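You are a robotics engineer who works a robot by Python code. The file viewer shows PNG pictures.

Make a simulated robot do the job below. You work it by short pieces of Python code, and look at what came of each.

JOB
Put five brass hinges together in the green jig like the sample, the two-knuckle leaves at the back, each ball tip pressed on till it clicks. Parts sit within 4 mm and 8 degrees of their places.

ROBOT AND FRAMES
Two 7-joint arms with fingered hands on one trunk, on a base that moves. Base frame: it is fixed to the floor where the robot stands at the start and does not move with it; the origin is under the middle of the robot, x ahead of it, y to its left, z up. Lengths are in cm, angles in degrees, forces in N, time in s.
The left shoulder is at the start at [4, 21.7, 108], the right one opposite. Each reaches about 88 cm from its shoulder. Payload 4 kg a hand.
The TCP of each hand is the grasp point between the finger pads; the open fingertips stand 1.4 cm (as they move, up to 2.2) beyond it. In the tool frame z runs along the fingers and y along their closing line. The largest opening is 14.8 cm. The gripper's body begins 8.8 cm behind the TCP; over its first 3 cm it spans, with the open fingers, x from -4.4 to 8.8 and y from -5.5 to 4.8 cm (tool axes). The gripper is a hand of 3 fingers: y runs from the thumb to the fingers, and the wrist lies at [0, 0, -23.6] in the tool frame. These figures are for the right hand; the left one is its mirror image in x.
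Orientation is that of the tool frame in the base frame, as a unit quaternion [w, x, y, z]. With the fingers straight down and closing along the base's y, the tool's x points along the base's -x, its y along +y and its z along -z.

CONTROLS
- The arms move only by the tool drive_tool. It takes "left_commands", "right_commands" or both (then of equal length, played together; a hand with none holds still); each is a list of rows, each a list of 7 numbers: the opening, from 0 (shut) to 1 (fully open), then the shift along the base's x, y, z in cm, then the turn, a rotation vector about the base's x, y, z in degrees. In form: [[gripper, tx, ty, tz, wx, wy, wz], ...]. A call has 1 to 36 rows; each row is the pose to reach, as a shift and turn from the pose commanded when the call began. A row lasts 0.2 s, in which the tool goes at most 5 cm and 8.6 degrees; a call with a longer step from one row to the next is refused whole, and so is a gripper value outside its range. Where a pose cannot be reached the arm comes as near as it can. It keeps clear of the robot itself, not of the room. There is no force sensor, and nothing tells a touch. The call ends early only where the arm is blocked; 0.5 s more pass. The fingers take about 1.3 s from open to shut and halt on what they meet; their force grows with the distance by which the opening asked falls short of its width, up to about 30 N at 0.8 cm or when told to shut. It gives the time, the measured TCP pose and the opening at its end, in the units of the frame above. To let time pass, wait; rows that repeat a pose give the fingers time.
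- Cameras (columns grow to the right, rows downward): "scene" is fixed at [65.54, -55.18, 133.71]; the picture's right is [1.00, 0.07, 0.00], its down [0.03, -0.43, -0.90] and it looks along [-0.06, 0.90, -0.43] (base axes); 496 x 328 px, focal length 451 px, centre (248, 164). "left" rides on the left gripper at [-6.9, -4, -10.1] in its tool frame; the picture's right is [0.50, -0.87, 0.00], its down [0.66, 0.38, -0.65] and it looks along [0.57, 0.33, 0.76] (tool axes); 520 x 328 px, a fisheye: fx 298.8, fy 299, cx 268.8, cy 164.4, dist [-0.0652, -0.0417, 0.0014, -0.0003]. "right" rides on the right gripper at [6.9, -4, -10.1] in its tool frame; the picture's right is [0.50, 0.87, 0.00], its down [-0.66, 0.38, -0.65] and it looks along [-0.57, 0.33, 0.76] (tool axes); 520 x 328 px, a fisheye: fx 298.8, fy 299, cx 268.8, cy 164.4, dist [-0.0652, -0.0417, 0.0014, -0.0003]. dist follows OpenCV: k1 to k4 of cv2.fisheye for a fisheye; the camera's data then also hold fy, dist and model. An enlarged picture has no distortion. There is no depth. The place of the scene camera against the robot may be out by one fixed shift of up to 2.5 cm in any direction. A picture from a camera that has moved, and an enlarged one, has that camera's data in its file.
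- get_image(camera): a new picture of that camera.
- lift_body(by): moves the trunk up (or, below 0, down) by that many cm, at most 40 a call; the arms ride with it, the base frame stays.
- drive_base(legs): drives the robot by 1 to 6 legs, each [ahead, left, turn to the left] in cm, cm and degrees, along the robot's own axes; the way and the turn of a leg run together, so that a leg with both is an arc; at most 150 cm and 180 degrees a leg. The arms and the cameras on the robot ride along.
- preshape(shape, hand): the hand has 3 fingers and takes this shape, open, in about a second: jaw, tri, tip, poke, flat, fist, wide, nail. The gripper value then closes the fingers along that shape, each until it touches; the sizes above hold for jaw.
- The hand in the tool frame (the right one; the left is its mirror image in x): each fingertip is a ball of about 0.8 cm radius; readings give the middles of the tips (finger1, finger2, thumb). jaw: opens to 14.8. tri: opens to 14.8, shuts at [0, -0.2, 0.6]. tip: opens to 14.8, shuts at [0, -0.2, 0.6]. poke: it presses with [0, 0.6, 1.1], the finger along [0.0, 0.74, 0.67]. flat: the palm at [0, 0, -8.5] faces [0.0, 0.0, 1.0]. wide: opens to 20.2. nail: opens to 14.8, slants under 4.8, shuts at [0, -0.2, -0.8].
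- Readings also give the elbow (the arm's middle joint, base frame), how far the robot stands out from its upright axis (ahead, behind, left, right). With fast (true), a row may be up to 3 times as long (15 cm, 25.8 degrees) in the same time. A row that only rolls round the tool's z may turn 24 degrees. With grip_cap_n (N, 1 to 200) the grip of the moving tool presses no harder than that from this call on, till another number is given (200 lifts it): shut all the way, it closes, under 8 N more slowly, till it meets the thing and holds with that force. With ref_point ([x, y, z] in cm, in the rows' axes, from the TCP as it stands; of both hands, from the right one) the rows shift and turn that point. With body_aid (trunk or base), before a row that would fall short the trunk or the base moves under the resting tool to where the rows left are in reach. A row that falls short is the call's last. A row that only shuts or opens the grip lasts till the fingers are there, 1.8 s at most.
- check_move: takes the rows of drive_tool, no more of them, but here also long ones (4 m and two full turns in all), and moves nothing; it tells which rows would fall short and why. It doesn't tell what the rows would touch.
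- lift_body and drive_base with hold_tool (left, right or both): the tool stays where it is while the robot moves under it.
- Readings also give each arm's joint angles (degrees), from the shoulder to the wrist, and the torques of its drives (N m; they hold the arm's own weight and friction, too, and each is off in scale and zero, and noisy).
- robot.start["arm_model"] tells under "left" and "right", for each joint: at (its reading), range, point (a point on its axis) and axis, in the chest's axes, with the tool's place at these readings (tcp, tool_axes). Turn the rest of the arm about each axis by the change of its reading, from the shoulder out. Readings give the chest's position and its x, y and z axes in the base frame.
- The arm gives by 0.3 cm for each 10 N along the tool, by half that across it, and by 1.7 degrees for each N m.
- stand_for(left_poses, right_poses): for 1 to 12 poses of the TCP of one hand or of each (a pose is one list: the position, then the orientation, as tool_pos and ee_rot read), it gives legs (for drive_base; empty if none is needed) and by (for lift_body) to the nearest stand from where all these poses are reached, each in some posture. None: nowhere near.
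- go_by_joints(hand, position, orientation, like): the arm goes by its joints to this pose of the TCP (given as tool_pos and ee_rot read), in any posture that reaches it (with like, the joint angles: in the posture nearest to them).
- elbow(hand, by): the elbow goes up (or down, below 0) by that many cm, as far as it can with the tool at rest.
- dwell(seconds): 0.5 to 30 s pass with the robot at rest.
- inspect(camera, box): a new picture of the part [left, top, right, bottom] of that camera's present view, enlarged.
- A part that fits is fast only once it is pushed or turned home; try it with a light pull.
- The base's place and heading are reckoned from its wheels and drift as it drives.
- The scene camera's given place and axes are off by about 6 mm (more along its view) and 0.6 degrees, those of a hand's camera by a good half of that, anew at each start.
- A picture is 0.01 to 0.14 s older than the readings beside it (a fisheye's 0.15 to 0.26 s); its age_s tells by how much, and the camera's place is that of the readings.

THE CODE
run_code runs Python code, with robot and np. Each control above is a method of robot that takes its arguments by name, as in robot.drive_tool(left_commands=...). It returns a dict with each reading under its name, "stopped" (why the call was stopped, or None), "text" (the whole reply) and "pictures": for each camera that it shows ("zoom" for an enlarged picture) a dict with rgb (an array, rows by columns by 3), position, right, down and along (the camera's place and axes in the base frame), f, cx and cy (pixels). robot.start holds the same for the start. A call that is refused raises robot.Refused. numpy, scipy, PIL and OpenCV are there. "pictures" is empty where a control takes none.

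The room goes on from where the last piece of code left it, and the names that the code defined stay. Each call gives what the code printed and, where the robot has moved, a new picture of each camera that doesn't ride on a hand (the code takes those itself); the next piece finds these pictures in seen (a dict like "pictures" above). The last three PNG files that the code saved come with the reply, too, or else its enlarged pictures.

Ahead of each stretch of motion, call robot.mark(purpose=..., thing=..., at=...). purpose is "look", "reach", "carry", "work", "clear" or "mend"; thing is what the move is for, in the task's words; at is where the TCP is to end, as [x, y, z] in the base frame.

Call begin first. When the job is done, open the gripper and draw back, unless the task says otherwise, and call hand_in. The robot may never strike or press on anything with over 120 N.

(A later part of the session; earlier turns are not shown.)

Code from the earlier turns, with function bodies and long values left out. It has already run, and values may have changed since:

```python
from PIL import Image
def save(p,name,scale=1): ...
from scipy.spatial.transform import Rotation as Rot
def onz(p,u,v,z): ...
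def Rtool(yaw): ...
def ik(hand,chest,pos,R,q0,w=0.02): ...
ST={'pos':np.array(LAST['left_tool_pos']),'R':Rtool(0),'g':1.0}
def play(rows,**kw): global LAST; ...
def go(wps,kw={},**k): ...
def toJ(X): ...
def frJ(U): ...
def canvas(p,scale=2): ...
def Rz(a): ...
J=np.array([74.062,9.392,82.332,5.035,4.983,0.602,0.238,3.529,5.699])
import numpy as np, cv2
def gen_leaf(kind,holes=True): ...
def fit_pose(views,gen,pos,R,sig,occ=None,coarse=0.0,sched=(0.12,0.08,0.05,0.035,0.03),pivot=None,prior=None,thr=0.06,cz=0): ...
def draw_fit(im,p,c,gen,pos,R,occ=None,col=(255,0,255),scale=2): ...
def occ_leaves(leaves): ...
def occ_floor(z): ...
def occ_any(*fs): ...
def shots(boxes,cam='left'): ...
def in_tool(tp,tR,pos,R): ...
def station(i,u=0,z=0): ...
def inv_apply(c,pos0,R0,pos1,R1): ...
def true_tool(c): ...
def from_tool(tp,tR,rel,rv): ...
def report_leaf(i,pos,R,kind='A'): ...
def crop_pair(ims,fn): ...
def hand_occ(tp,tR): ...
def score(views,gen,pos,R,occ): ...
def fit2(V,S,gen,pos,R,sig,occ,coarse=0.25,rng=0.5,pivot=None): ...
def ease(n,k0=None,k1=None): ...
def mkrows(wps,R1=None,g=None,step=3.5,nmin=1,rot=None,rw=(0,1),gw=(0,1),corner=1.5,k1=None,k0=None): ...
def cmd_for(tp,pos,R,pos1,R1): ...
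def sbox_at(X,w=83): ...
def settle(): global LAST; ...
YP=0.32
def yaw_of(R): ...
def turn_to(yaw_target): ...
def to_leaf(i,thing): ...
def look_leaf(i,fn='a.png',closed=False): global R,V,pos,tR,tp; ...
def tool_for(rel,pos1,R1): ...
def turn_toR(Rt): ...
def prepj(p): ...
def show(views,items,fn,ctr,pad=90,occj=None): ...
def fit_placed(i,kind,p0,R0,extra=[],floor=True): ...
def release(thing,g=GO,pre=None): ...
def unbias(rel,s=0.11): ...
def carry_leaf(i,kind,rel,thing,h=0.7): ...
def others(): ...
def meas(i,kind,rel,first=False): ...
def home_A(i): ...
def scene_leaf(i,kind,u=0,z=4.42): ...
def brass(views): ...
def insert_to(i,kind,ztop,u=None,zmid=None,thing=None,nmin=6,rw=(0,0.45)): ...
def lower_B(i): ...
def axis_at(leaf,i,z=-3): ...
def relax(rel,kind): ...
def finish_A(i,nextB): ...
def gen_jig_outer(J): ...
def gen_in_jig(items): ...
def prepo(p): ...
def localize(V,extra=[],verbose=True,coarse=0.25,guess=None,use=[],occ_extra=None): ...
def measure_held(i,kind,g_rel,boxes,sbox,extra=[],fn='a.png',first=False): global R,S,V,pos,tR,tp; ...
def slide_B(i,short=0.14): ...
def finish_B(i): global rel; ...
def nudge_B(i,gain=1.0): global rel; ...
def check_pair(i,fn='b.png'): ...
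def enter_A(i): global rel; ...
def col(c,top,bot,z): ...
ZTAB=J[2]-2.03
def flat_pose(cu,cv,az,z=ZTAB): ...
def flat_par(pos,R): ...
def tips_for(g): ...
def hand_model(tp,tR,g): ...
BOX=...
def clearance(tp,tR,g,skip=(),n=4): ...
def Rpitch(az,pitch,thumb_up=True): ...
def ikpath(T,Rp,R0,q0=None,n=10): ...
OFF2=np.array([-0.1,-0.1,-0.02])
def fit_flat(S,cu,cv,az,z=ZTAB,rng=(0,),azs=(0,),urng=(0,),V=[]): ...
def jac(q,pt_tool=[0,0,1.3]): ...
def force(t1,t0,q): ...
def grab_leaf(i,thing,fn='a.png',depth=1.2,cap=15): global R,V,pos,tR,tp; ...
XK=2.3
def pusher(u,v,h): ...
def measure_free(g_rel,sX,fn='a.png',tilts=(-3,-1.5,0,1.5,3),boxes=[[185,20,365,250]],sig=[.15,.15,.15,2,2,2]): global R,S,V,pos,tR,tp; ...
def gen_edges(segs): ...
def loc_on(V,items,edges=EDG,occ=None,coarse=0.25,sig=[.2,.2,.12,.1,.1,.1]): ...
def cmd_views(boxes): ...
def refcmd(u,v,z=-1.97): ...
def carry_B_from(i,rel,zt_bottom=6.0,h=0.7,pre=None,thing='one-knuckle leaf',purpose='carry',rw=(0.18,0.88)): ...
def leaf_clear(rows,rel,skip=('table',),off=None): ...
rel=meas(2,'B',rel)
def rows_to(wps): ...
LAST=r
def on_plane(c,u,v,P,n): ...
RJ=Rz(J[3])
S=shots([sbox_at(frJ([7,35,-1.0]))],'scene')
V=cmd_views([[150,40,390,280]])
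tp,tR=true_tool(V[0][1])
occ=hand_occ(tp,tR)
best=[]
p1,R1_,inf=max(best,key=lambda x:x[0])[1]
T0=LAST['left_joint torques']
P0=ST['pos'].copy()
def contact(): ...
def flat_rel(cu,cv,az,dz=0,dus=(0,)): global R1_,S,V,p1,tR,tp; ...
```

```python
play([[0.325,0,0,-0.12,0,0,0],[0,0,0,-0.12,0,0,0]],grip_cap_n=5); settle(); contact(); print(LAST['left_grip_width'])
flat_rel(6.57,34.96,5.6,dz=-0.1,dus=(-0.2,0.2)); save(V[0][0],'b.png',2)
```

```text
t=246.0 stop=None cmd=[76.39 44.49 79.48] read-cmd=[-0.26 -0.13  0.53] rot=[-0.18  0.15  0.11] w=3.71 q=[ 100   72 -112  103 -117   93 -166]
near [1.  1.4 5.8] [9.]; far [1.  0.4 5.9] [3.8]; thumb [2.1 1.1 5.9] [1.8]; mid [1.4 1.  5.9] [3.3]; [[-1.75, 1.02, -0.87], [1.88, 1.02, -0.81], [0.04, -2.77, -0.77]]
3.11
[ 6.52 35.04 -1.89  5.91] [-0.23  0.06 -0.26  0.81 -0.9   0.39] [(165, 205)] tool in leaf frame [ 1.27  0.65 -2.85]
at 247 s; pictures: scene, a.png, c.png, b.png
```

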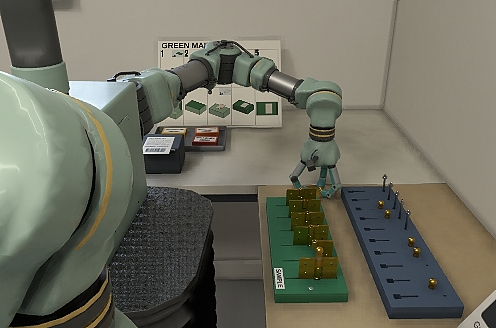

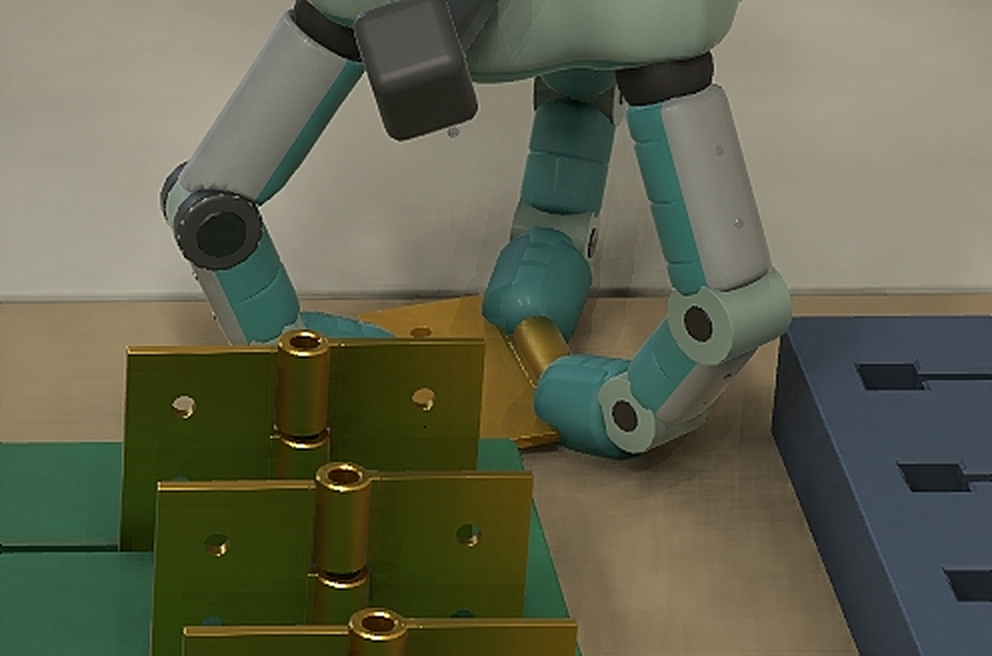

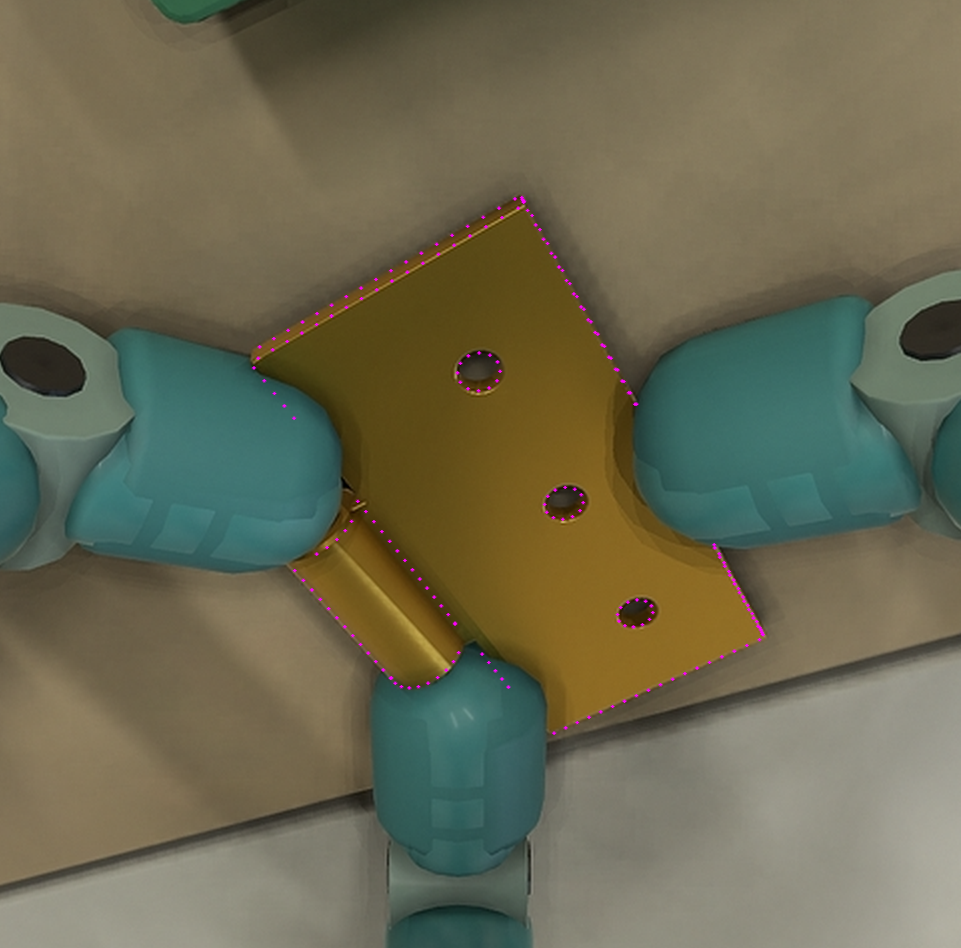

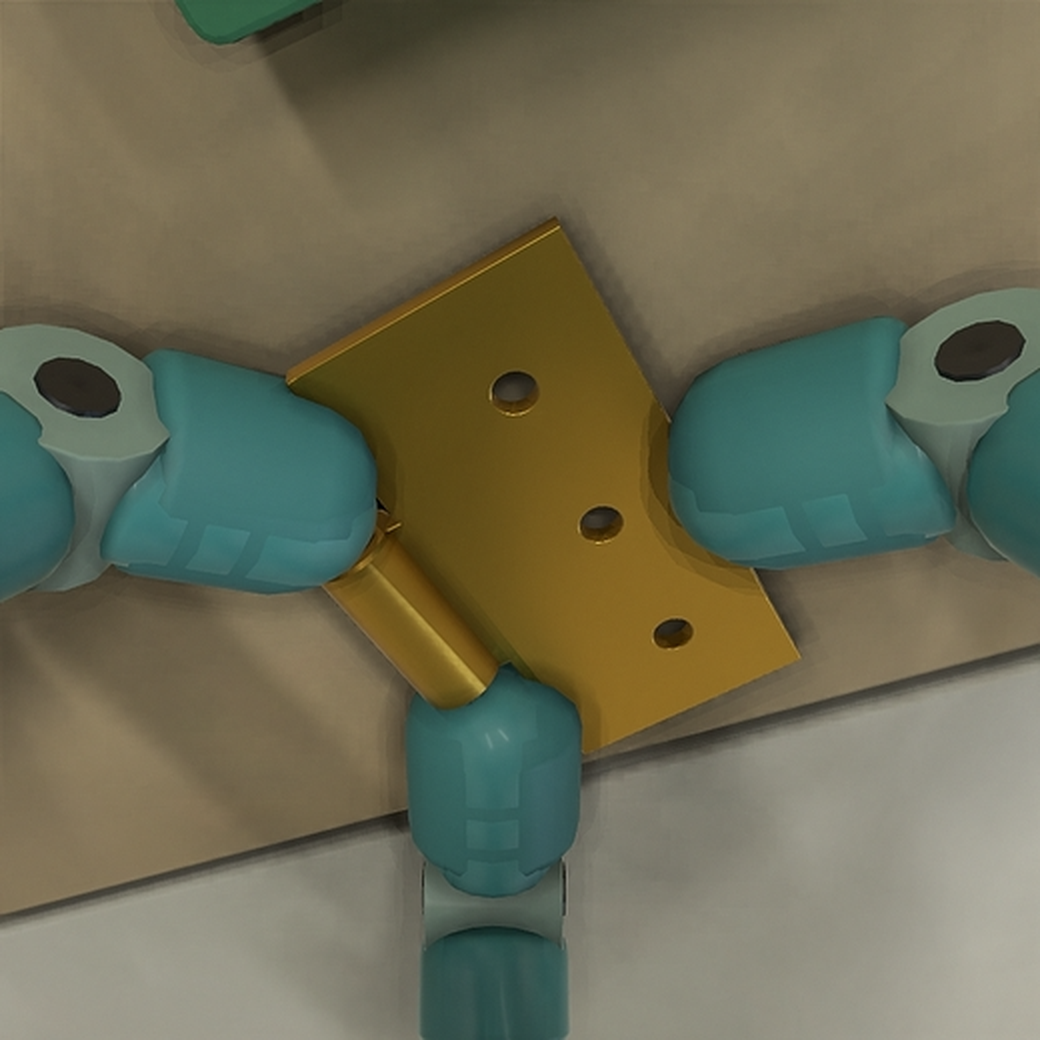

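```python
robot.mark(purpose='mend',thing='fallen one-knuckle leaf',at=(ST['pos']+[0,0,2]).tolist())
play([[0,0,0,z,0,0,0] for z in (0.25,0.75,1.4,1.9,2.0)]); settle(); contact(); print(LAST['left_grip_width'])
flat_rel(6.52,35.04,5.9,dz=1.8); save(V[0][0],'b.png',2)
```

```text
t=247.9 stop=None cmd=[76.39 44.49 81.48] read-cmd=[-0.32 -0.04  0.13] rot=[-0.1   0.23  0.11] w=3.05 q=[ 103   72 -112  104 -117   96 -167]
near [-0.1  0.1  0.1] [2.8]; far [-0.1  0.  -0.1] [2.9]; thumb [-0.1  0.1 -0. ] [2.8]; mid [-0.1  0.1 -0. ] [2.8]; [[-1.72, 1.19, -0.81], [1.89, 1.05, -0.89], [0.04, -2.77, -0.77]]
3.05
[ 6.45 35.03  0.13  6.33] [-0.02 -0.   -0.18  1.65 -2.62  0.58] [(162, 221)] tool in leaf frame [ 1.22  0.64 -2.86]
at 248 s; pictures: scene, a.png, c.png, b.png
```

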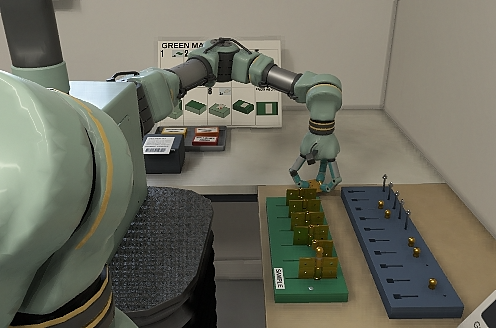

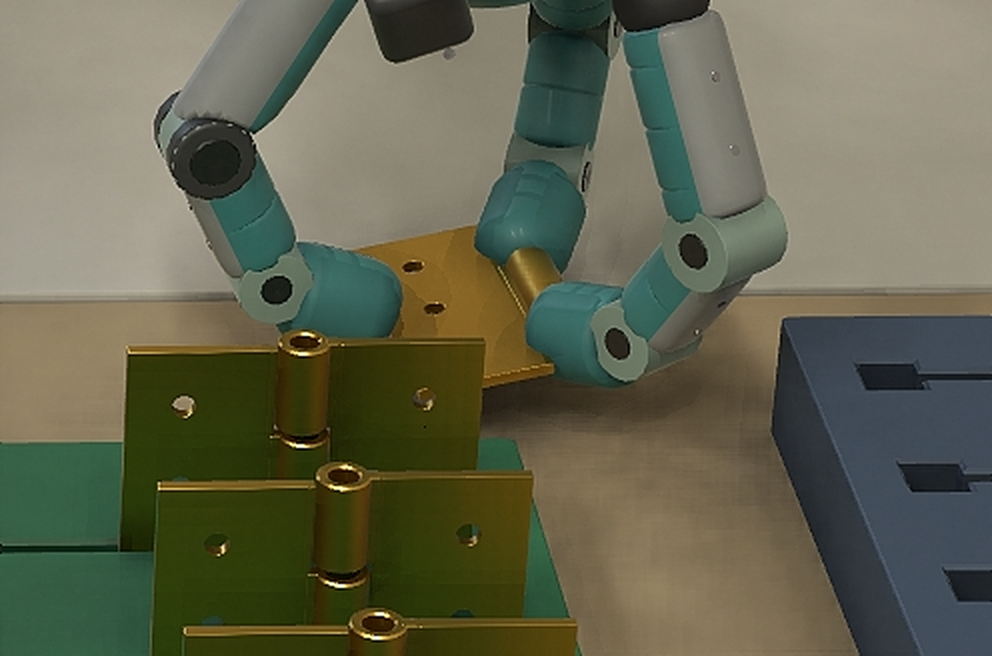

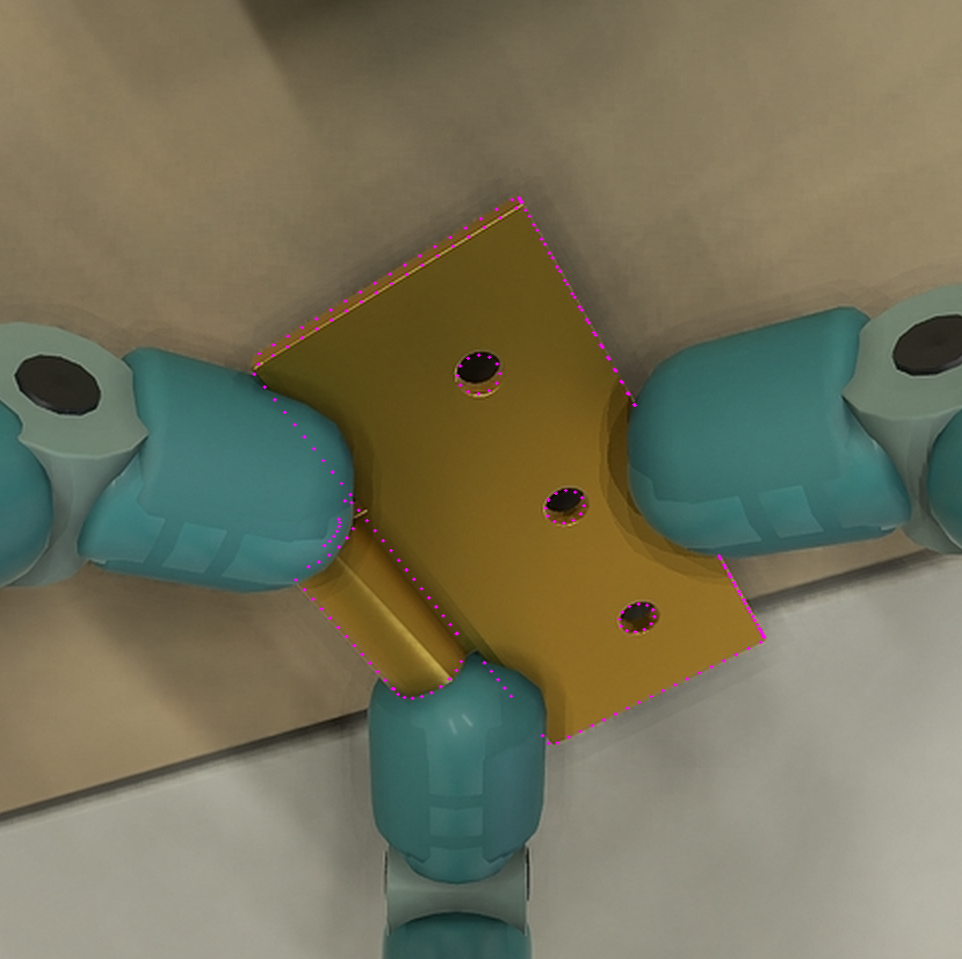

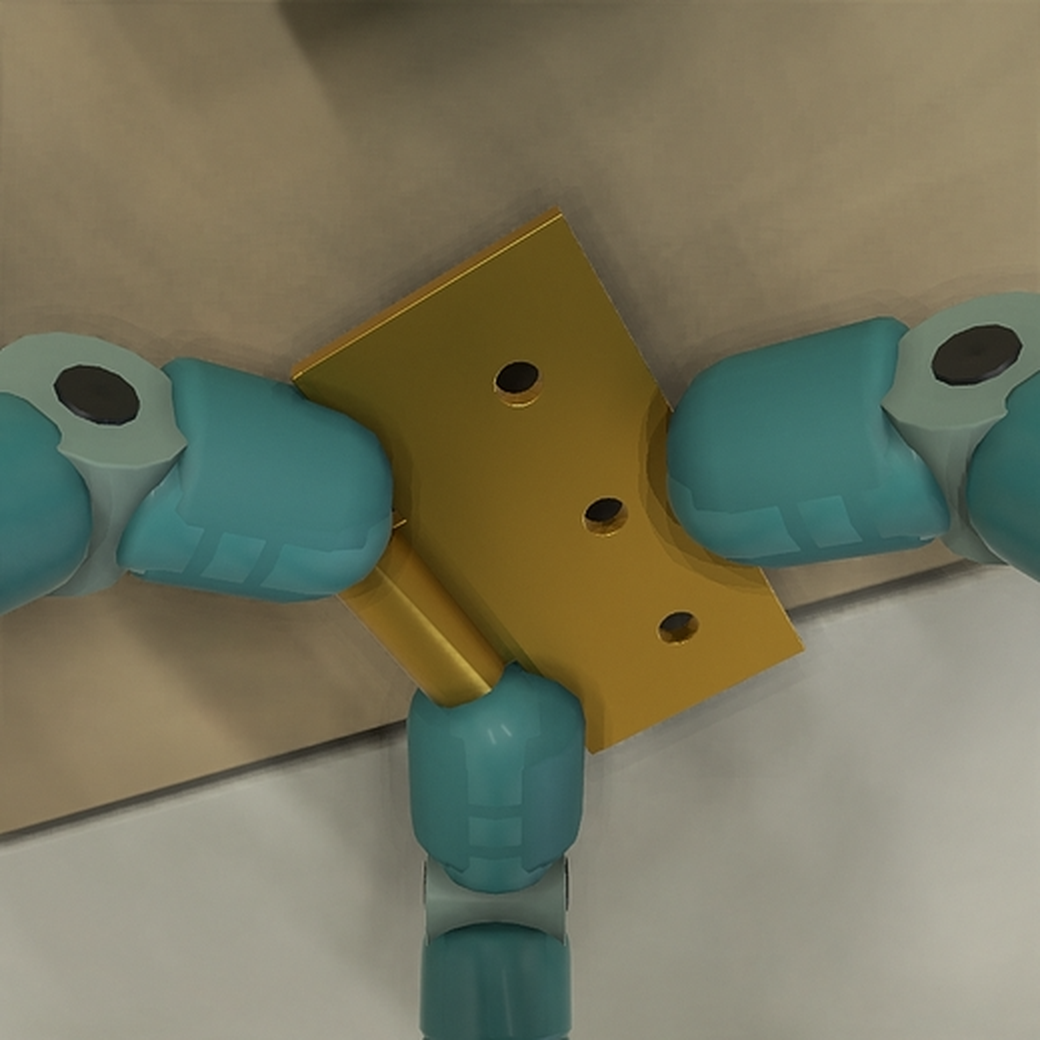

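```python
relF=in_tool(tp,tR,p1,R1_); print(relF)
S=shots([sbox_at(frJ([15,32,0.5]))],'scene'); c=S[0][1]; im=canvas(S[0][0])
def place_pose(cu,cv,az):
    return flat_pose(cu,cv,az,J[2]+0.5)
for az in (6.3,9,12):
    lp,lR=place_pose(15.2,32.75,az)
    D=Rz(az-6.33); K0=p1+R1_.apply([0,0,-3]); K1=lp+lR.apply([0,0,-3]); T=K1+D.apply(tp-K0)-OFF2; 
    rows=mkrows([ST['pos']+[0,0,2.5],[T[0],T[1],ST['pos'][2]+2.5],T],rot=[0,0,az-6.33],corner=1.5,step=2,rw=(0,0.6))
    print(az,toJ(T).round(2),robot.check_move(left_commands=rows)['text'][:300],toJ(lp+lR.apply([[1.55,0,-3],[0.55,0,0],[3.4,0,0],[0.55,0,-6],[3.4,0,-6]])).round(2).tolist())
draw_fit(im,S[0][0],c,gen_leaf('B'),lp,lR); Image.fromarray(im).save('a.png')
```

```text
(array([2.88 , 1.099, 0.764]), array([-63.24,  74.44, -62.03]))
6.3 [14.22 32.59  0.17] every row is in reach
left fingertips at the last pose, as now bent (base frame): [[86.5, 41.5, 83.3], [85.8, 45.0, 83.4], [82.4, 42.4, 83.3]] [[13.67, 32.58, 0.81], [14.99, 29.71, 0.92], [12.17, 29.4, 0.61], [14.33, 35.67, 0.92], [11.51, 35.36, 0.61]]
9 [14.24 32.54  0.17] every row is in reach
left fingertips at the last pose, as now bent (base frame): [[86.6, 41.5, 83.3], [85.7, 45.0, 83.4], [82.4, 42.2, 83.3]] [[13.68, 32.51, 0.81], [15.13, 29.7, 0.92], [12.33, 29.26, 0.61], [14.19, 35.63, 0.92], [11.39, 35.18, 0.61]]
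12 [14.25 32.49  0.17] every row is in reach
left fingertips at the last pose, as now bent (base frame): [[86.7, 41.5, 83.3], [85.6, 45.0, 83.4], [82.5, 42.0, 83.3]] [[13.69, 32.43, 0.81], [15.29, 29.7, 0.92], [12.52, 29.11, 0.61], [14.04, 35.57, 0.92], [11.27, 34.98, 0.61]]
at 248 s; pictures: scene, a.png
```

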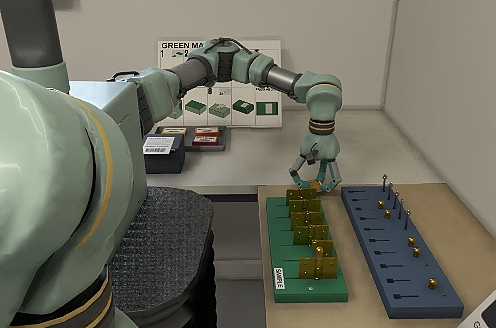

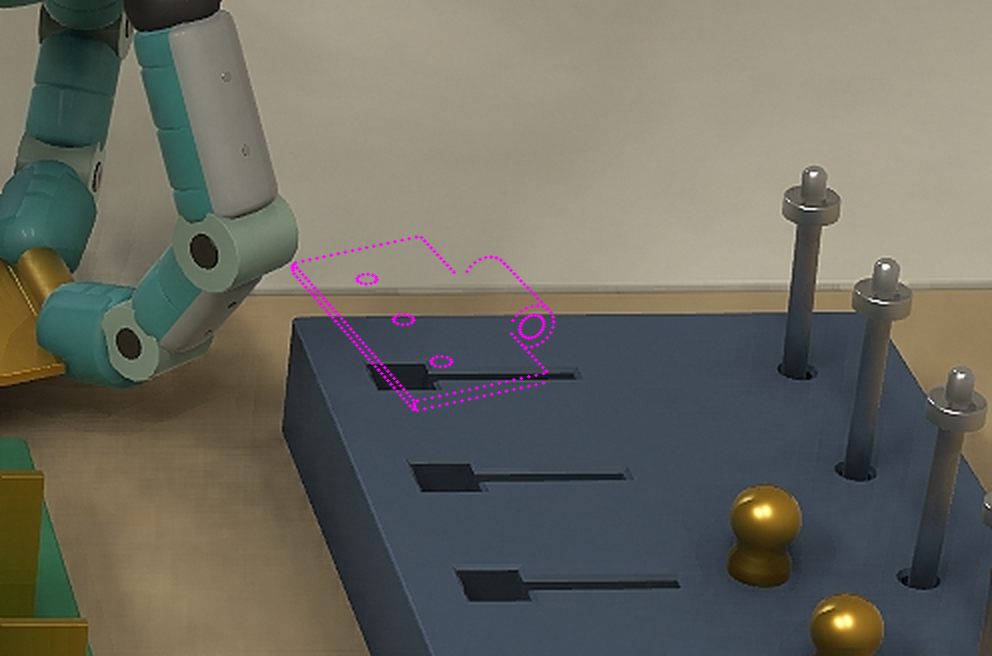

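```python
from scipy.spatial.transform import Slerp
qn=np.array(LAST['left_joint angles']); ch=np.array(LAST['chest position'])
for az in (6.3,12):
    lp,lR=place_pose(15.2,32.5,az)
    Pc=lp+lR.apply([1.75,0,-4.4]); 
    for pitch in (10,15,20,25,30):
        Rp=Rpitch(-90+az,pitch); T=Pc-Rp.apply([0,-0.25,0.6])
        q,e,el=ik('left',ch,T,Rp,np.array([100,70,-112,104,-117,96,-80.]))
        print(az,pitch,ikpath(T,Rp,Rtool(5+az),q0=np.array([100,70,-112,104,-117,96,-80.])),clearance(T,Rp,0.15,n=3))
```

```text
6.3 10 ([61, 50, -79, 14, -69, 143, -172], np.float64(3.61), 18, [60.0, 48.0, 97.0]) [('table', -0.26), ('tray', -0.08), ('pin4', 4.74)]
6.3 15 ([66, 50, -93, 14, -61, 140, -172], np.float64(1.32), 22, [61.0, 48.0, 98.0]) [('tray', 0.03), ('table', 0.21), ('pin4', 4.8)]
6.3 20 ([69, 55, -94, 24, -56, 127, -161], np.float64(0.08), 16, [59.0, 50.0, 100.0]) [('tray', 0.13), ('table', 0.46), ('pin4', 4.87)]
6.3 25 ([71, 59, -93, 35, -56, 116, -152], np.float64(0.03), 11, [57.0, 51.0, 101.0]) [('tray', 0.23), ('table', 0.67), ('pin4', 4.93)]
6.3 30 ([74, 62, -93, 42, -58, 108, -144], np.float64(0.02), 9, [56.0, 52.0, 103.0]) [('tray', 0.32), ('table', 0.8), ('pin4', 4.99)]
12 10 ([62, 57, -91, 28, -43, 123, -160], np.float64(0.06), 16, [57.0, 51.0, 98.0]) [('tray', -0.46), ('table', -0.26), ('pin4', 4.87)]
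12 15 ([64, 61, -91, 36, -43, 113, -152], np.float64(0.03), 12, [56.0, 52.0, 99.0]) [('tray', -0.35), ('table', 0.21), ('pin4', 4.95)]
12 20 ([67, 63, -91, 43, -45, 105, -146], np.float64(0.02), 10, [55.0, 53.0, 101.0]) [('tray', -0.25), ('table', 0.46), ('pin4', 5.02)]
12 25 ([70, 65, -91, 48, -47, 100, -139], np.float64(0.01), 9, [54.0, 54.0, 102.0]) [('tray', -0.16), ('table', 0.67), ('pin4', 5.09)]
12 30 ([73, 67, -92, 53, -51, 95, -133], np.float64(0.01), 8, [53.0, 54.0, 103.0]) [('tray', -0.07), ('table', 0.8), ('pin4', 5.15)]
at 248 s; pictures: none, as the robot has not moved
```

```python
az=10; lp,lR=place_pose(15.1,32.55,az)
D=Rz(az-6.33); K0=p1+R1_.apply([0,0,-3]); K1=lp+lR.apply([0,0,-3]); T=K1+D.apply(tp-K0)-OFF2; T[2]=J[2]+0.5-0.33
robot.mark(purpose='mend',thing='fallen one-knuckle leaf',at=T.tolist())
rows=mkrows([ST['pos']+[0,0,2.4],[T[0],T[1],ST['pos'][2]+2.4],T],rot=[0,0,az-6.33],corner=1.3,step=1.4,rw=(0,0.6))
print(len(rows),leaf_clear(rows,relF))
play(rows); settle(); contact()
flat_rel(15.1,32.55,az,dz=2.6)
print(toJ(p1+R1_.apply([1.55,0,-3])))
p2,R2_=fit_flat(S,15.1,32.55,az,z=J[2]+0.5); print(toJ(p2+R2_.apply([1.55,0,-3])))
```

```text
13 [(2.7, 'jig'), (2.7, 'jig'), (3.0, 'jig'), (2.9, 'jig'), (2.3, 'tray'), (1.6, 'tray'), (1.5, 'tray'), (1.5, 'tray'), (1.4, 'tray'), (1.0, 'tray'), (0.3, 'tray'), (0.0, 'tray'), (0.0, 'tray')]
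t=251.3 stop=None cmd=[85.24 42.72 82.33] read-cmd=[-0.16 -0.16  0.25] rot=[ 0.23  0.11 -0.06] w=3.05 q=[ 100   58 -109   84 -113   96 -169]
near [-0.1 -0.6 -1.3] [43.4]; far [-0.1 -0.4 -1.1] [44.6]; thumb [-0.3 -0.5 -1.2] [44.3]; mid [-0.2 -0.5 -1.2] [44.]; [[-1.72, 1.19, -0.81], [1.89, 1.22, -0.79], [-0.05, -2.76, -0.78]]
[15.14 32.56  0.97  9.88] [ 0.06  0.03 -0.1   0.95 -1.42 -0.05] [(151, 225)] tool in leaf frame [ 1.25  0.66 -2.86]
[13.62608976 32.29422278  0.76515526]
flat [15.17 32.72  0.98 10.07] 0.34 [(138, 162)]
[13.65526137 32.44813682  0.80276487]
at 252 s; pictures: scene, a.png, c.png
```

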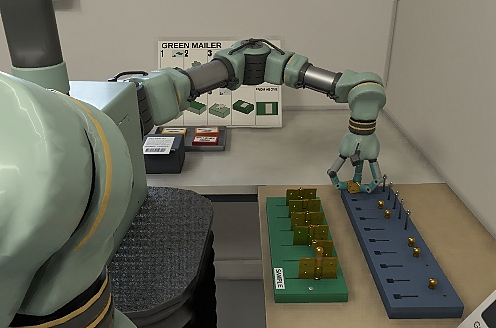

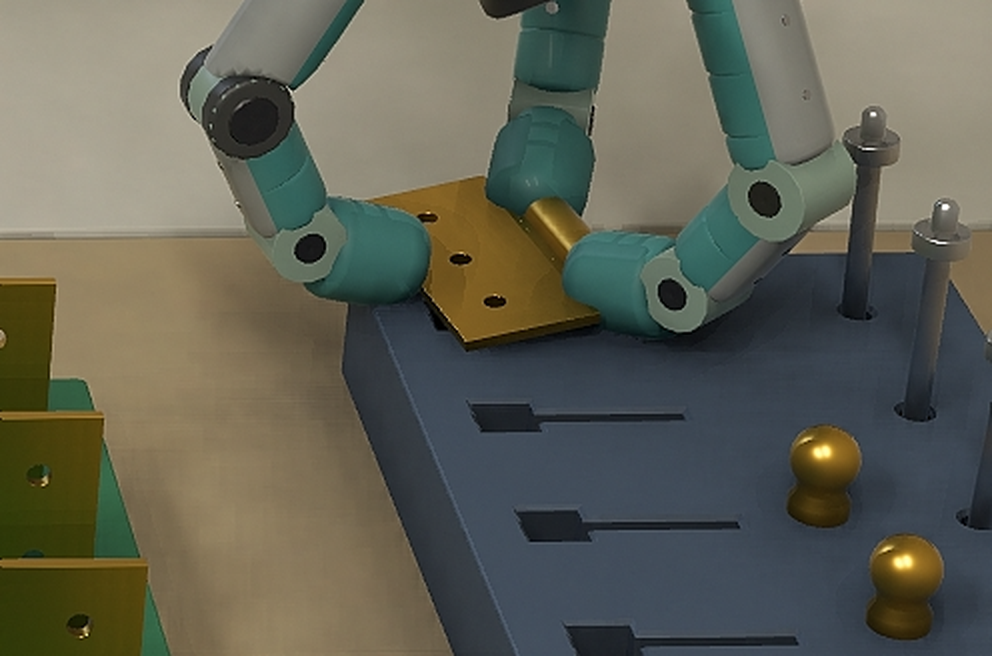

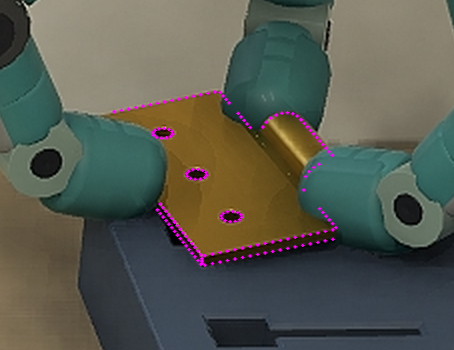

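```python
c=S[0][1]; print([toJ(onz(c,u/2,v/2,J[2]+0.5)).round(2) for u,v in ((820,253),(700,254),(900,252))])
robot.mark(purpose='clear',thing='fallen one-knuckle leaf',at=(ST['pos']+[0,0,5]).tolist())
play([[0.32,0,0,-0.05,0,0,0]],grip_cap_n=15); settle(); print(LAST['left_fingertips'])
flat_rel(15.1,32.55,az,dz=2.6); print(toJ(p1+R1_.apply([1.55,0,-3])))
p2,R2_=fit_flat(S,15.1,32.55,az,z=J[2]+0.5); print(toJ(p2+R2_.apply([1.55,0,-3]))); save(V[0][0],'b.png',2)
```

```text
[array([20.51, 33.08,  0.5 ]), array([18.04, 33.07,  0.5 ]), array([22.16, 33.09,  0.5 ])]
t=253.4 stop=None cmd=[85.24 42.72 82.28] read-cmd=[-0.28 -0.15  0.42] rot=[ 0.3   0.2  -0.06] w=4.83 q=[ 100   58 -109   84 -113   96 -169]
[[-2.78, 1.65, -0.92], [2.7, 1.62, -0.8], [-0.02, -3.19, -0.73]]
[15.1  32.48  0.79  9.1 ] [ 0.   -0.05  0.14  0.23  0.01 -0.87] [(222, 283)] tool in leaf frame [ 1.16  0.57 -2.92]
[13.57969304 32.23537996  0.62312541]
flat [15.12 32.62  0.97  9.31] 0.34 [(205, 225)]
[13.60301202 32.37098637  0.81109763]
at 254 s; pictures: scene, a.png, c.png, b.png
```

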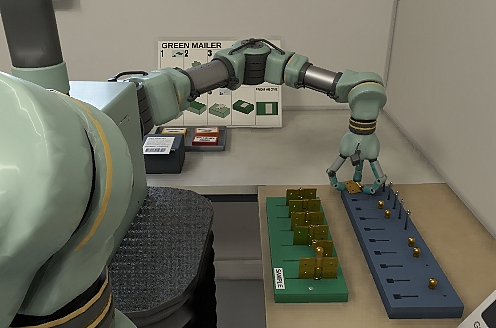

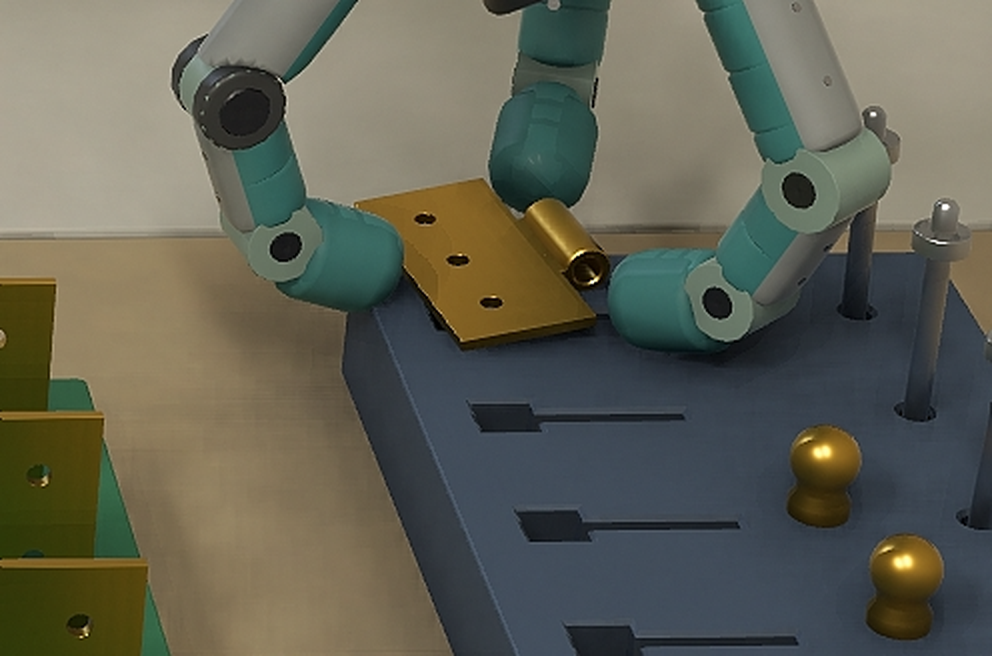

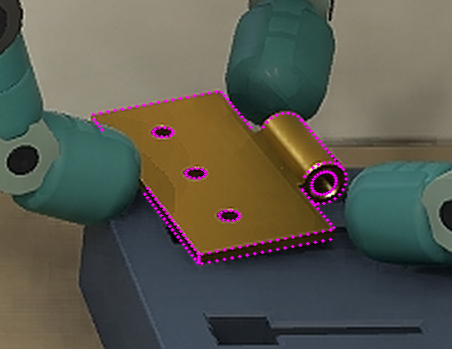

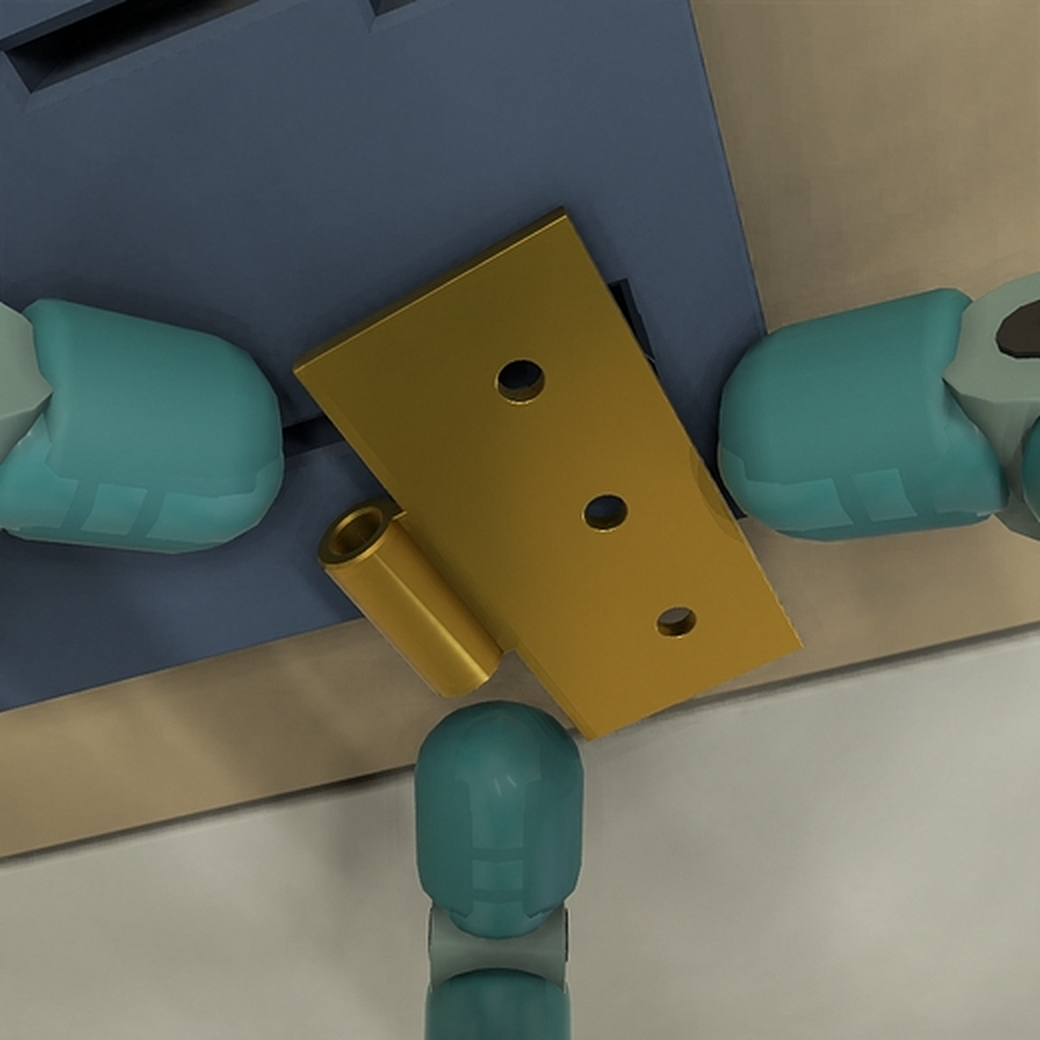

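```python
print(rel)
RX=Rot.from_euler('x',180,degrees=True)
lp,lR=flat_pose(15.12,32.6,9.2,J[2]+0.5); lp,lR=lp+lR.apply([0,0,-6]),lR*RX
def pinch_pose(lp,lR,x=1.75,dep=1.6,pitch=20):
    Rt=lR*RX; best=max([Rt*Rot.from_euler('x',s*pitch,degrees=True) for s in(1,-1)],key=lambda R_:-R_.apply([0,0,1])[2])
    Pc=lp+lR.apply([x,0,-dep]); return Pc-best.apply([0,-0.25,0.6])+[0,0,0.08],best
Tp,Rp=pinch_pose(lp,lR); print(toJ(Tp),np.degrees((Rp*Rpitch(-80.8,20).inv()).as_rotvec()).round(1),clearance(Tp,Rp,0.17))
print(toJ(Tp+Rp.apply(tips_for(0.02))).round(2))
BOX['leaf']=([11.4,29.3,0.5],[15.6,35.5,1.45])
rv=np.degrees((Rp*ST['R'].inv()).as_rotvec()); print(rv,np.linalg.norm(rv))
M=frJ([12.5,40,7.5])
rows=mkrows([ST['pos']+[0,0,5.5],M],rot=rv*0.45,rw=(0.35,1),corner=2.5,step=2.6)
def rows_clear(rows,n=2,skip=()):
    for r_ in rows: print(np.round(r_,1),clearance(ST['pos']+OFF2+r_[1:4],Rot.from_rotvec(np.radians(r_[4:]))*ST['R'],r_[0],n=n,skip=skip))
rows_clear(rows); print(clearance(M,Rot.from_rotvec(np.radians(rv*0.45))*ST['R'],1.0))
print(robot.check_move(left_commands=rows+[[0.17,*map(float,Tp+lR.apply([0,0,3.5])-ST['pos']),*map(float,rv)],[0.17,*map(float,Tp-ST['pos']),*map(float,rv)]])['text'])
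```

```text
(array([ 2.471, -0.207,  1.235]), array([  -4.01,    1.56, -177.49]))
[13.07796146 34.34528798  0.83786835] [ 1.5 -6.  -0. ] [('tray', 0.06), ('table', 0.13), ('pin4', 4.91), ('jig', 7.19)]
[[14.02 34.09  0.28]
 [12.41 33.83  0.1 ]
 [13.15 33.46  1.52]]
[-68.51146662  33.25817735  73.16369805] 105.60707425161657
[ 0.3  0.   0.   0.1 -0.   0.   0. ] [('tray', -1.0), ('leaf', -0.65)]
[ 0.3  0.   0.   0.9 -0.   0.   0. ] [('leaf', -1.0), ('tray', -0.89)]
[ 0.3  0.   0.   2.3 -0.   0.   0. ] [('leaf', -0.41), ('tray', 0.54)]
[ 0.3 -0.   0.1  3.9 -0.   0.   0. ] [('leaf', 1.14), ('pin4', 2.05)]
[ 0.3 -0.2  0.8  5.3 -1.   0.5  1. ] [('pin4', 2.16), ('leaf', 2.51)]
[ 0.3 -0.6  2.1  6.  -5.4  2.6  5.7] [('pin4', 2.5), ('leaf', 3.36)]
[  0.3  -1.1   3.5   6.4 -10.7   5.2  11.5] [('pin4', 3.23), ('leaf', 3.8)]
[  0.3  -1.5   5.    6.7 -16.1   7.8  17.2] [('leaf', 4.2), ('pin4', 4.62)]
[  0.3  -1.9   6.2   7.1 -21.4  10.4  22.9] [('leaf', 4.71), ('pin4', 6.15)]
[  0.3  -2.2   7.1   7.3 -26.7  13.   28.5] [('leaf', 5.28), ('table', 6.57)]
[  0.3  -2.3   7.4   7.4 -30.2  14.6  32.2] [('leaf', 5.58), ('table', 6.54)]
[  0.3  -2.3   7.5   7.4 -30.8  15.   32.9] [('leaf', 5.64), ('table', 6.53)]
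[('table', 4.08), ('pin4', 5.76), ('leaf', 6.93), ('tray', 7.19)]
left hand would fall short: row 6, 7, 8, 9, 10, 11, 12, 13, 14 (row 6: joint 7 at its end (1 is at the shoulder); short by 0.7 cm and 3.0 degrees; another posture of the arm reaches the last pose; with body_aid the robot looks for a place from which the rows are in reach)
left fingertips at the last pose, as now bent (base frame): [[86.3, 46.6, 82.3], [81.0, 45.2, 81.6], [83.6, 44.0, 86.5]]
at 254 s; pictures: scene
```

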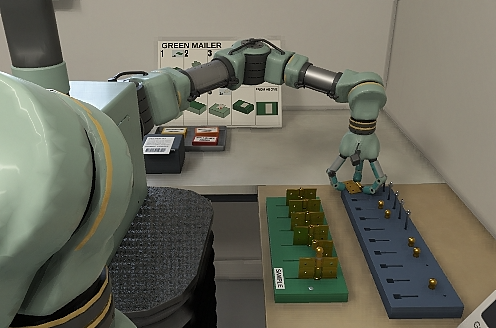

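```python
Tp,Rp=pinch_pose(lp,lR,x=2.1); print(toJ(Tp),clearance(Tp,Rp,0.17))
M=frJ([12.8,40,7.5]); R_m=Rtool(5+9.2)
rv1=turn_toR(R_m); rv2=np.degrees((Rp*R_m.inv()).as_rotvec()); print(rv1,rv2)
rows=mkrows([ST['pos']+[0,0,6.5],M],rot=rv1,rw=(0.25,1),corner=2.5,step=2.6,k1=6)
rows_clear(rows); print(clearance(M,R_m,1.0))
ext=[]
for f in np.linspace(0.2,1,5):
    R_=Rot.from_rotvec(np.radians(rv2*f))*R_m; ext.append([0.17,*map(float,M+(Tp+lR.apply([0,0,3.5])-M)*f-ST['pos']),*map(float,np.degrees((R_*ST['R'].inv()).as_rotvec()))])
print(robot.check_move(left_commands=rows+ext+[[0.17,*map(float,Tp-ST['pos']),*ext[-1][4:]]])['text'])
```

```text
[12.73445453 34.289652    0.80034999] [('leaf', -0.33), ('tray', 0.01), ('table', 0.1), ('pin4', 5.15)]
[8.70336246e-16 1.37614159e-16 8.90300000e+01] [-66.4629555  -22.3946732   -3.70404491]
[0.3 0.  0.  0.1 0.  0.  0. ] [('tray', -1.0), ('leaf', -0.62)]
[0.3 0.  0.  0.6 0.  0.  0. ] [('tray', -1.0), ('leaf', -0.92)]
[0.3 0.  0.  1.6 0.  0.  0. ] [('leaf', -1.0), ('tray', -0.18)]
[0.3 0.  0.  2.7 0.  0.  0. ] [('leaf', -0.05), ('tray', 0.9)]
[0.3 0.  0.  3.8 0.  0.  1.5] [('leaf', 1.03), ('pin4', 1.96)]
[ 0.3 -0.   0.1  4.9  0.   0.   8.3] [('pin4', 1.58), ('leaf', 2.11)]
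[ 0.3 -0.1  0.5  5.8  0.   0.  16.6] [('pin4', 1.66), ('pin3', 3.06)]
[ 0.3 -0.4  1.3  6.5  0.   0.  24.8] [('pin4', 2.05), ('leaf', 3.74)]
[ 0.3 -0.6  2.3  6.8  0.   0.  33.1] [('pin4', 2.87), ('leaf', 4.02)]
[ 0.3 -0.9  3.4  6.9  0.   0.  41.4] [('pin4', 4.09), ('leaf', 4.14)]
[ 0.3 -1.2  4.4  7.   0.   0.  49.7] [('leaf', 4.27), ('tray', 5.28)]
[ 0.3 -1.5  5.4  7.1  0.   0.  58. ] [('leaf', 4.38), ('tray', 5.56)]
[ 0.3 -1.7  6.3  7.2  0.   0.  66.3] [('leaf', 4.49), ('tray', 5.9)]
[ 0.3 -1.9  7.   7.3  0.   0.  74.5] [('leaf', 4.59), ('tray', 6.2)]
[ 0.3 -2.   7.3  7.4  0.   0.  82.7] [('leaf', 4.69), ('tray', 6.41)]
[ 0.3 -2.   7.5  7.4  0.   0.  88. ] [('leaf', 4.74), ('tray', 6.51)]
[ 0.3 -2.   7.5  7.4  0.   0.  89. ] [('leaf', 4.75), ('tray', 6.53)]
[('leaf', 4.65), ('pin4', 5.08), ('tray', 5.6), ('pin3', 6.75)]
every row is in reach
left fingertips at the last pose, as now bent (base frame): [[86.0, 46.5, 82.2], [80.7, 45.1, 81.6], [83.3, 43.9, 86.4]]
at 254 s; pictures: scene
```

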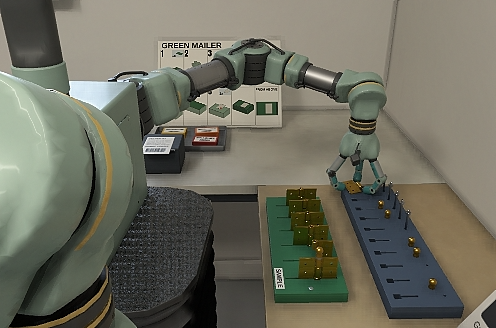

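```python
robot.mark(purpose='mend',thing='fallen one-knuckle leaf',at=Tp.tolist())
play(rows)
r=robot.preshape(shape='jaw',hand='left'); LAST=r; ST['g']=1.0
S=shots([sbox_at(frJ([14,32.5,0.8]))],'scene')
p2,R2_=fit_flat(S,15.1,32.6,9.2,z=J[2]+0.5); print(XK,YP)
lp,lR=p2+R2_.apply([0,0,-6]),R2_*RX
Tp,Rp=pinch_pose(lp,lR,x=2.1); rv2=np.degrees((Rp*ST['R'].inv()).as_rotvec())
A=Tp+lR.apply([0,0,3.2])-OFF2
rows=mkrows([A+[0,1.0,2.5],A],rot=rv2,g=0.17,gw=(0,0.6),rw=(0,0.9),corner=2,step=2.0,k0=5)
rows_clear(rows)
```

```text
t=257.7 stop=None cmd=[83.23 50.25 89.66] read-cmd=[-0.02 -0.06  0.01] rot=[-0.24  0.09  0.16] w=4.83 q=[ 105   64 -104   78 -120  112  -99]
flat [15.13 32.63  0.97  9.31] 0.34 [(251, 266)]
2.3 0.32
[ 0.9 -0.  -0.  -0.  -1.4 -0.5 -0.1] [('leaf', 4.79), ('pin4', 5.48)]
[ 0.8 -0.  -0.1 -0.2 -7.6 -2.6 -0.4] [('leaf', 5.33), ('pin4', 6.05)]
[  0.7  -0.   -0.2  -0.7 -15.2  -5.1  -0.8] [('leaf', 5.54), ('table', 6.52)]
[  0.5  -0.1  -0.5  -1.4 -22.8  -7.7  -1.2] [('leaf', 5.24), ('table', 5.56)]
[  0.4  -0.1  -0.8  -2.3 -30.4 -10.3  -1.6] [('leaf', 4.52), ('table', 4.59)]
[  0.3  -0.2  -1.1  -3.2 -37.9 -12.8  -2.1] [('leaf', 3.48), ('table', 3.75)]
[  0.2  -0.2  -1.5  -4.2 -45.5 -15.4  -2.5] [('leaf', 2.41), ('table', 3.03)]
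[  0.2  -0.3  -1.8  -5.1 -53.1 -17.9  -2.9] [('leaf', 1.74), ('table', 2.12)]
[  0.2  -0.3  -2.1  -5.9 -60.6 -20.5  -3.3] [('table', 1.12), ('leaf', 1.15)]
[  0.2  -0.3  -2.4  -6.4 -65.5 -22.1  -3.5] [('table', 0.4), ('leaf', 0.76)]
[  0.2  -0.3  -2.5  -6.6 -66.4 -22.4  -3.6] [('table', 0.14), ('leaf', 0.54)]
[  0.2  -0.3  -2.5  -6.7 -66.4 -22.4  -3.6] [('table', 0.1), ('leaf', 0.51)]
at 259 s; pictures: scene, c.png
```

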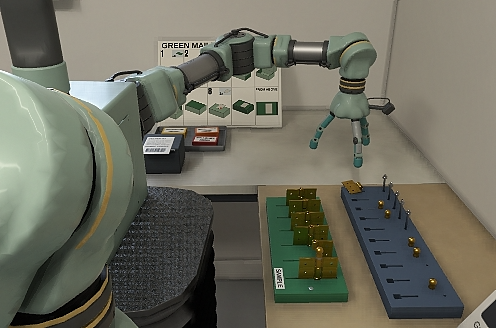

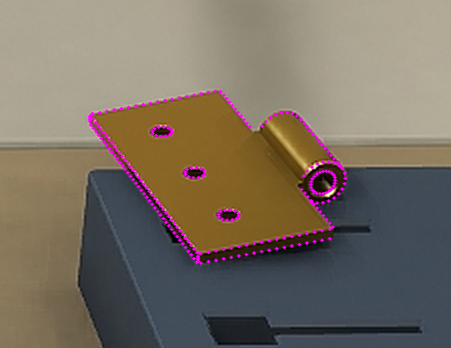

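```python
Tp,Rp=pinch_pose(lp,lR,x=2.15,pitch=22); rv2=np.degrees((Rp*ST['R'].inv()).as_rotvec())
A=Tp+lR.apply([0,0,3.2])-OFF2
rows=mkrows([A+[0,1.0,2.5],A],rot=rv2,g=0.17,gw=(0,0.6),rw=(0,0.9),corner=2,step=2.0,k0=5)
play(rows); settle()
S=shots([sbox_at(frJ([14,33.5,0.8]))],'scene'); V=cmd_views([[150,10,390,250]]); save(S[0][0],'a.png',2)
tp,tR=true_tool(V[0][1]); occ=hand_occ(tp,tR)
p1,R1_,inf=fit_pose(brass(V),gen_leaf('B'),lp,lR,[.4,.4,.4,.5,.5,.5],occ,coarse=0.4,cz=0.4,pivot=lp)
print(inf['x'].round(2),inf['inl'],'tips in leaf frame',R1_.inv().apply(tp+tR.apply(LAST['left_fingertips'])-p1).round(2))
show(V,[(gen_leaf('B'),p1,R1_,occ,(255,0,255))],'c.png',p1+R1_.apply([[0,0,0],[3.4,0,-6],[0,0,-6],[3.4,0,0]]),pad=300)
```

```text
t=261.6 stop=None cmd=[82.92 47.77 83.01] read-cmd=[-0.15 -0.13  0.16] rot=[-0.09 -0.08 -0.08] w=2.5 q=[  66   63  -84   35  -56  116 -157]
[-0.18  0.19  0.    0.1  -0.11  0.21] [(176, 224)] tips in leaf frame [[ 0.23 -1.09  1.8 ]
 [ 3.85 -1.09  1.84]
 [ 2.03  1.8   0.7 ]]
at 262 s; pictures: scene, a.png, c.png
```

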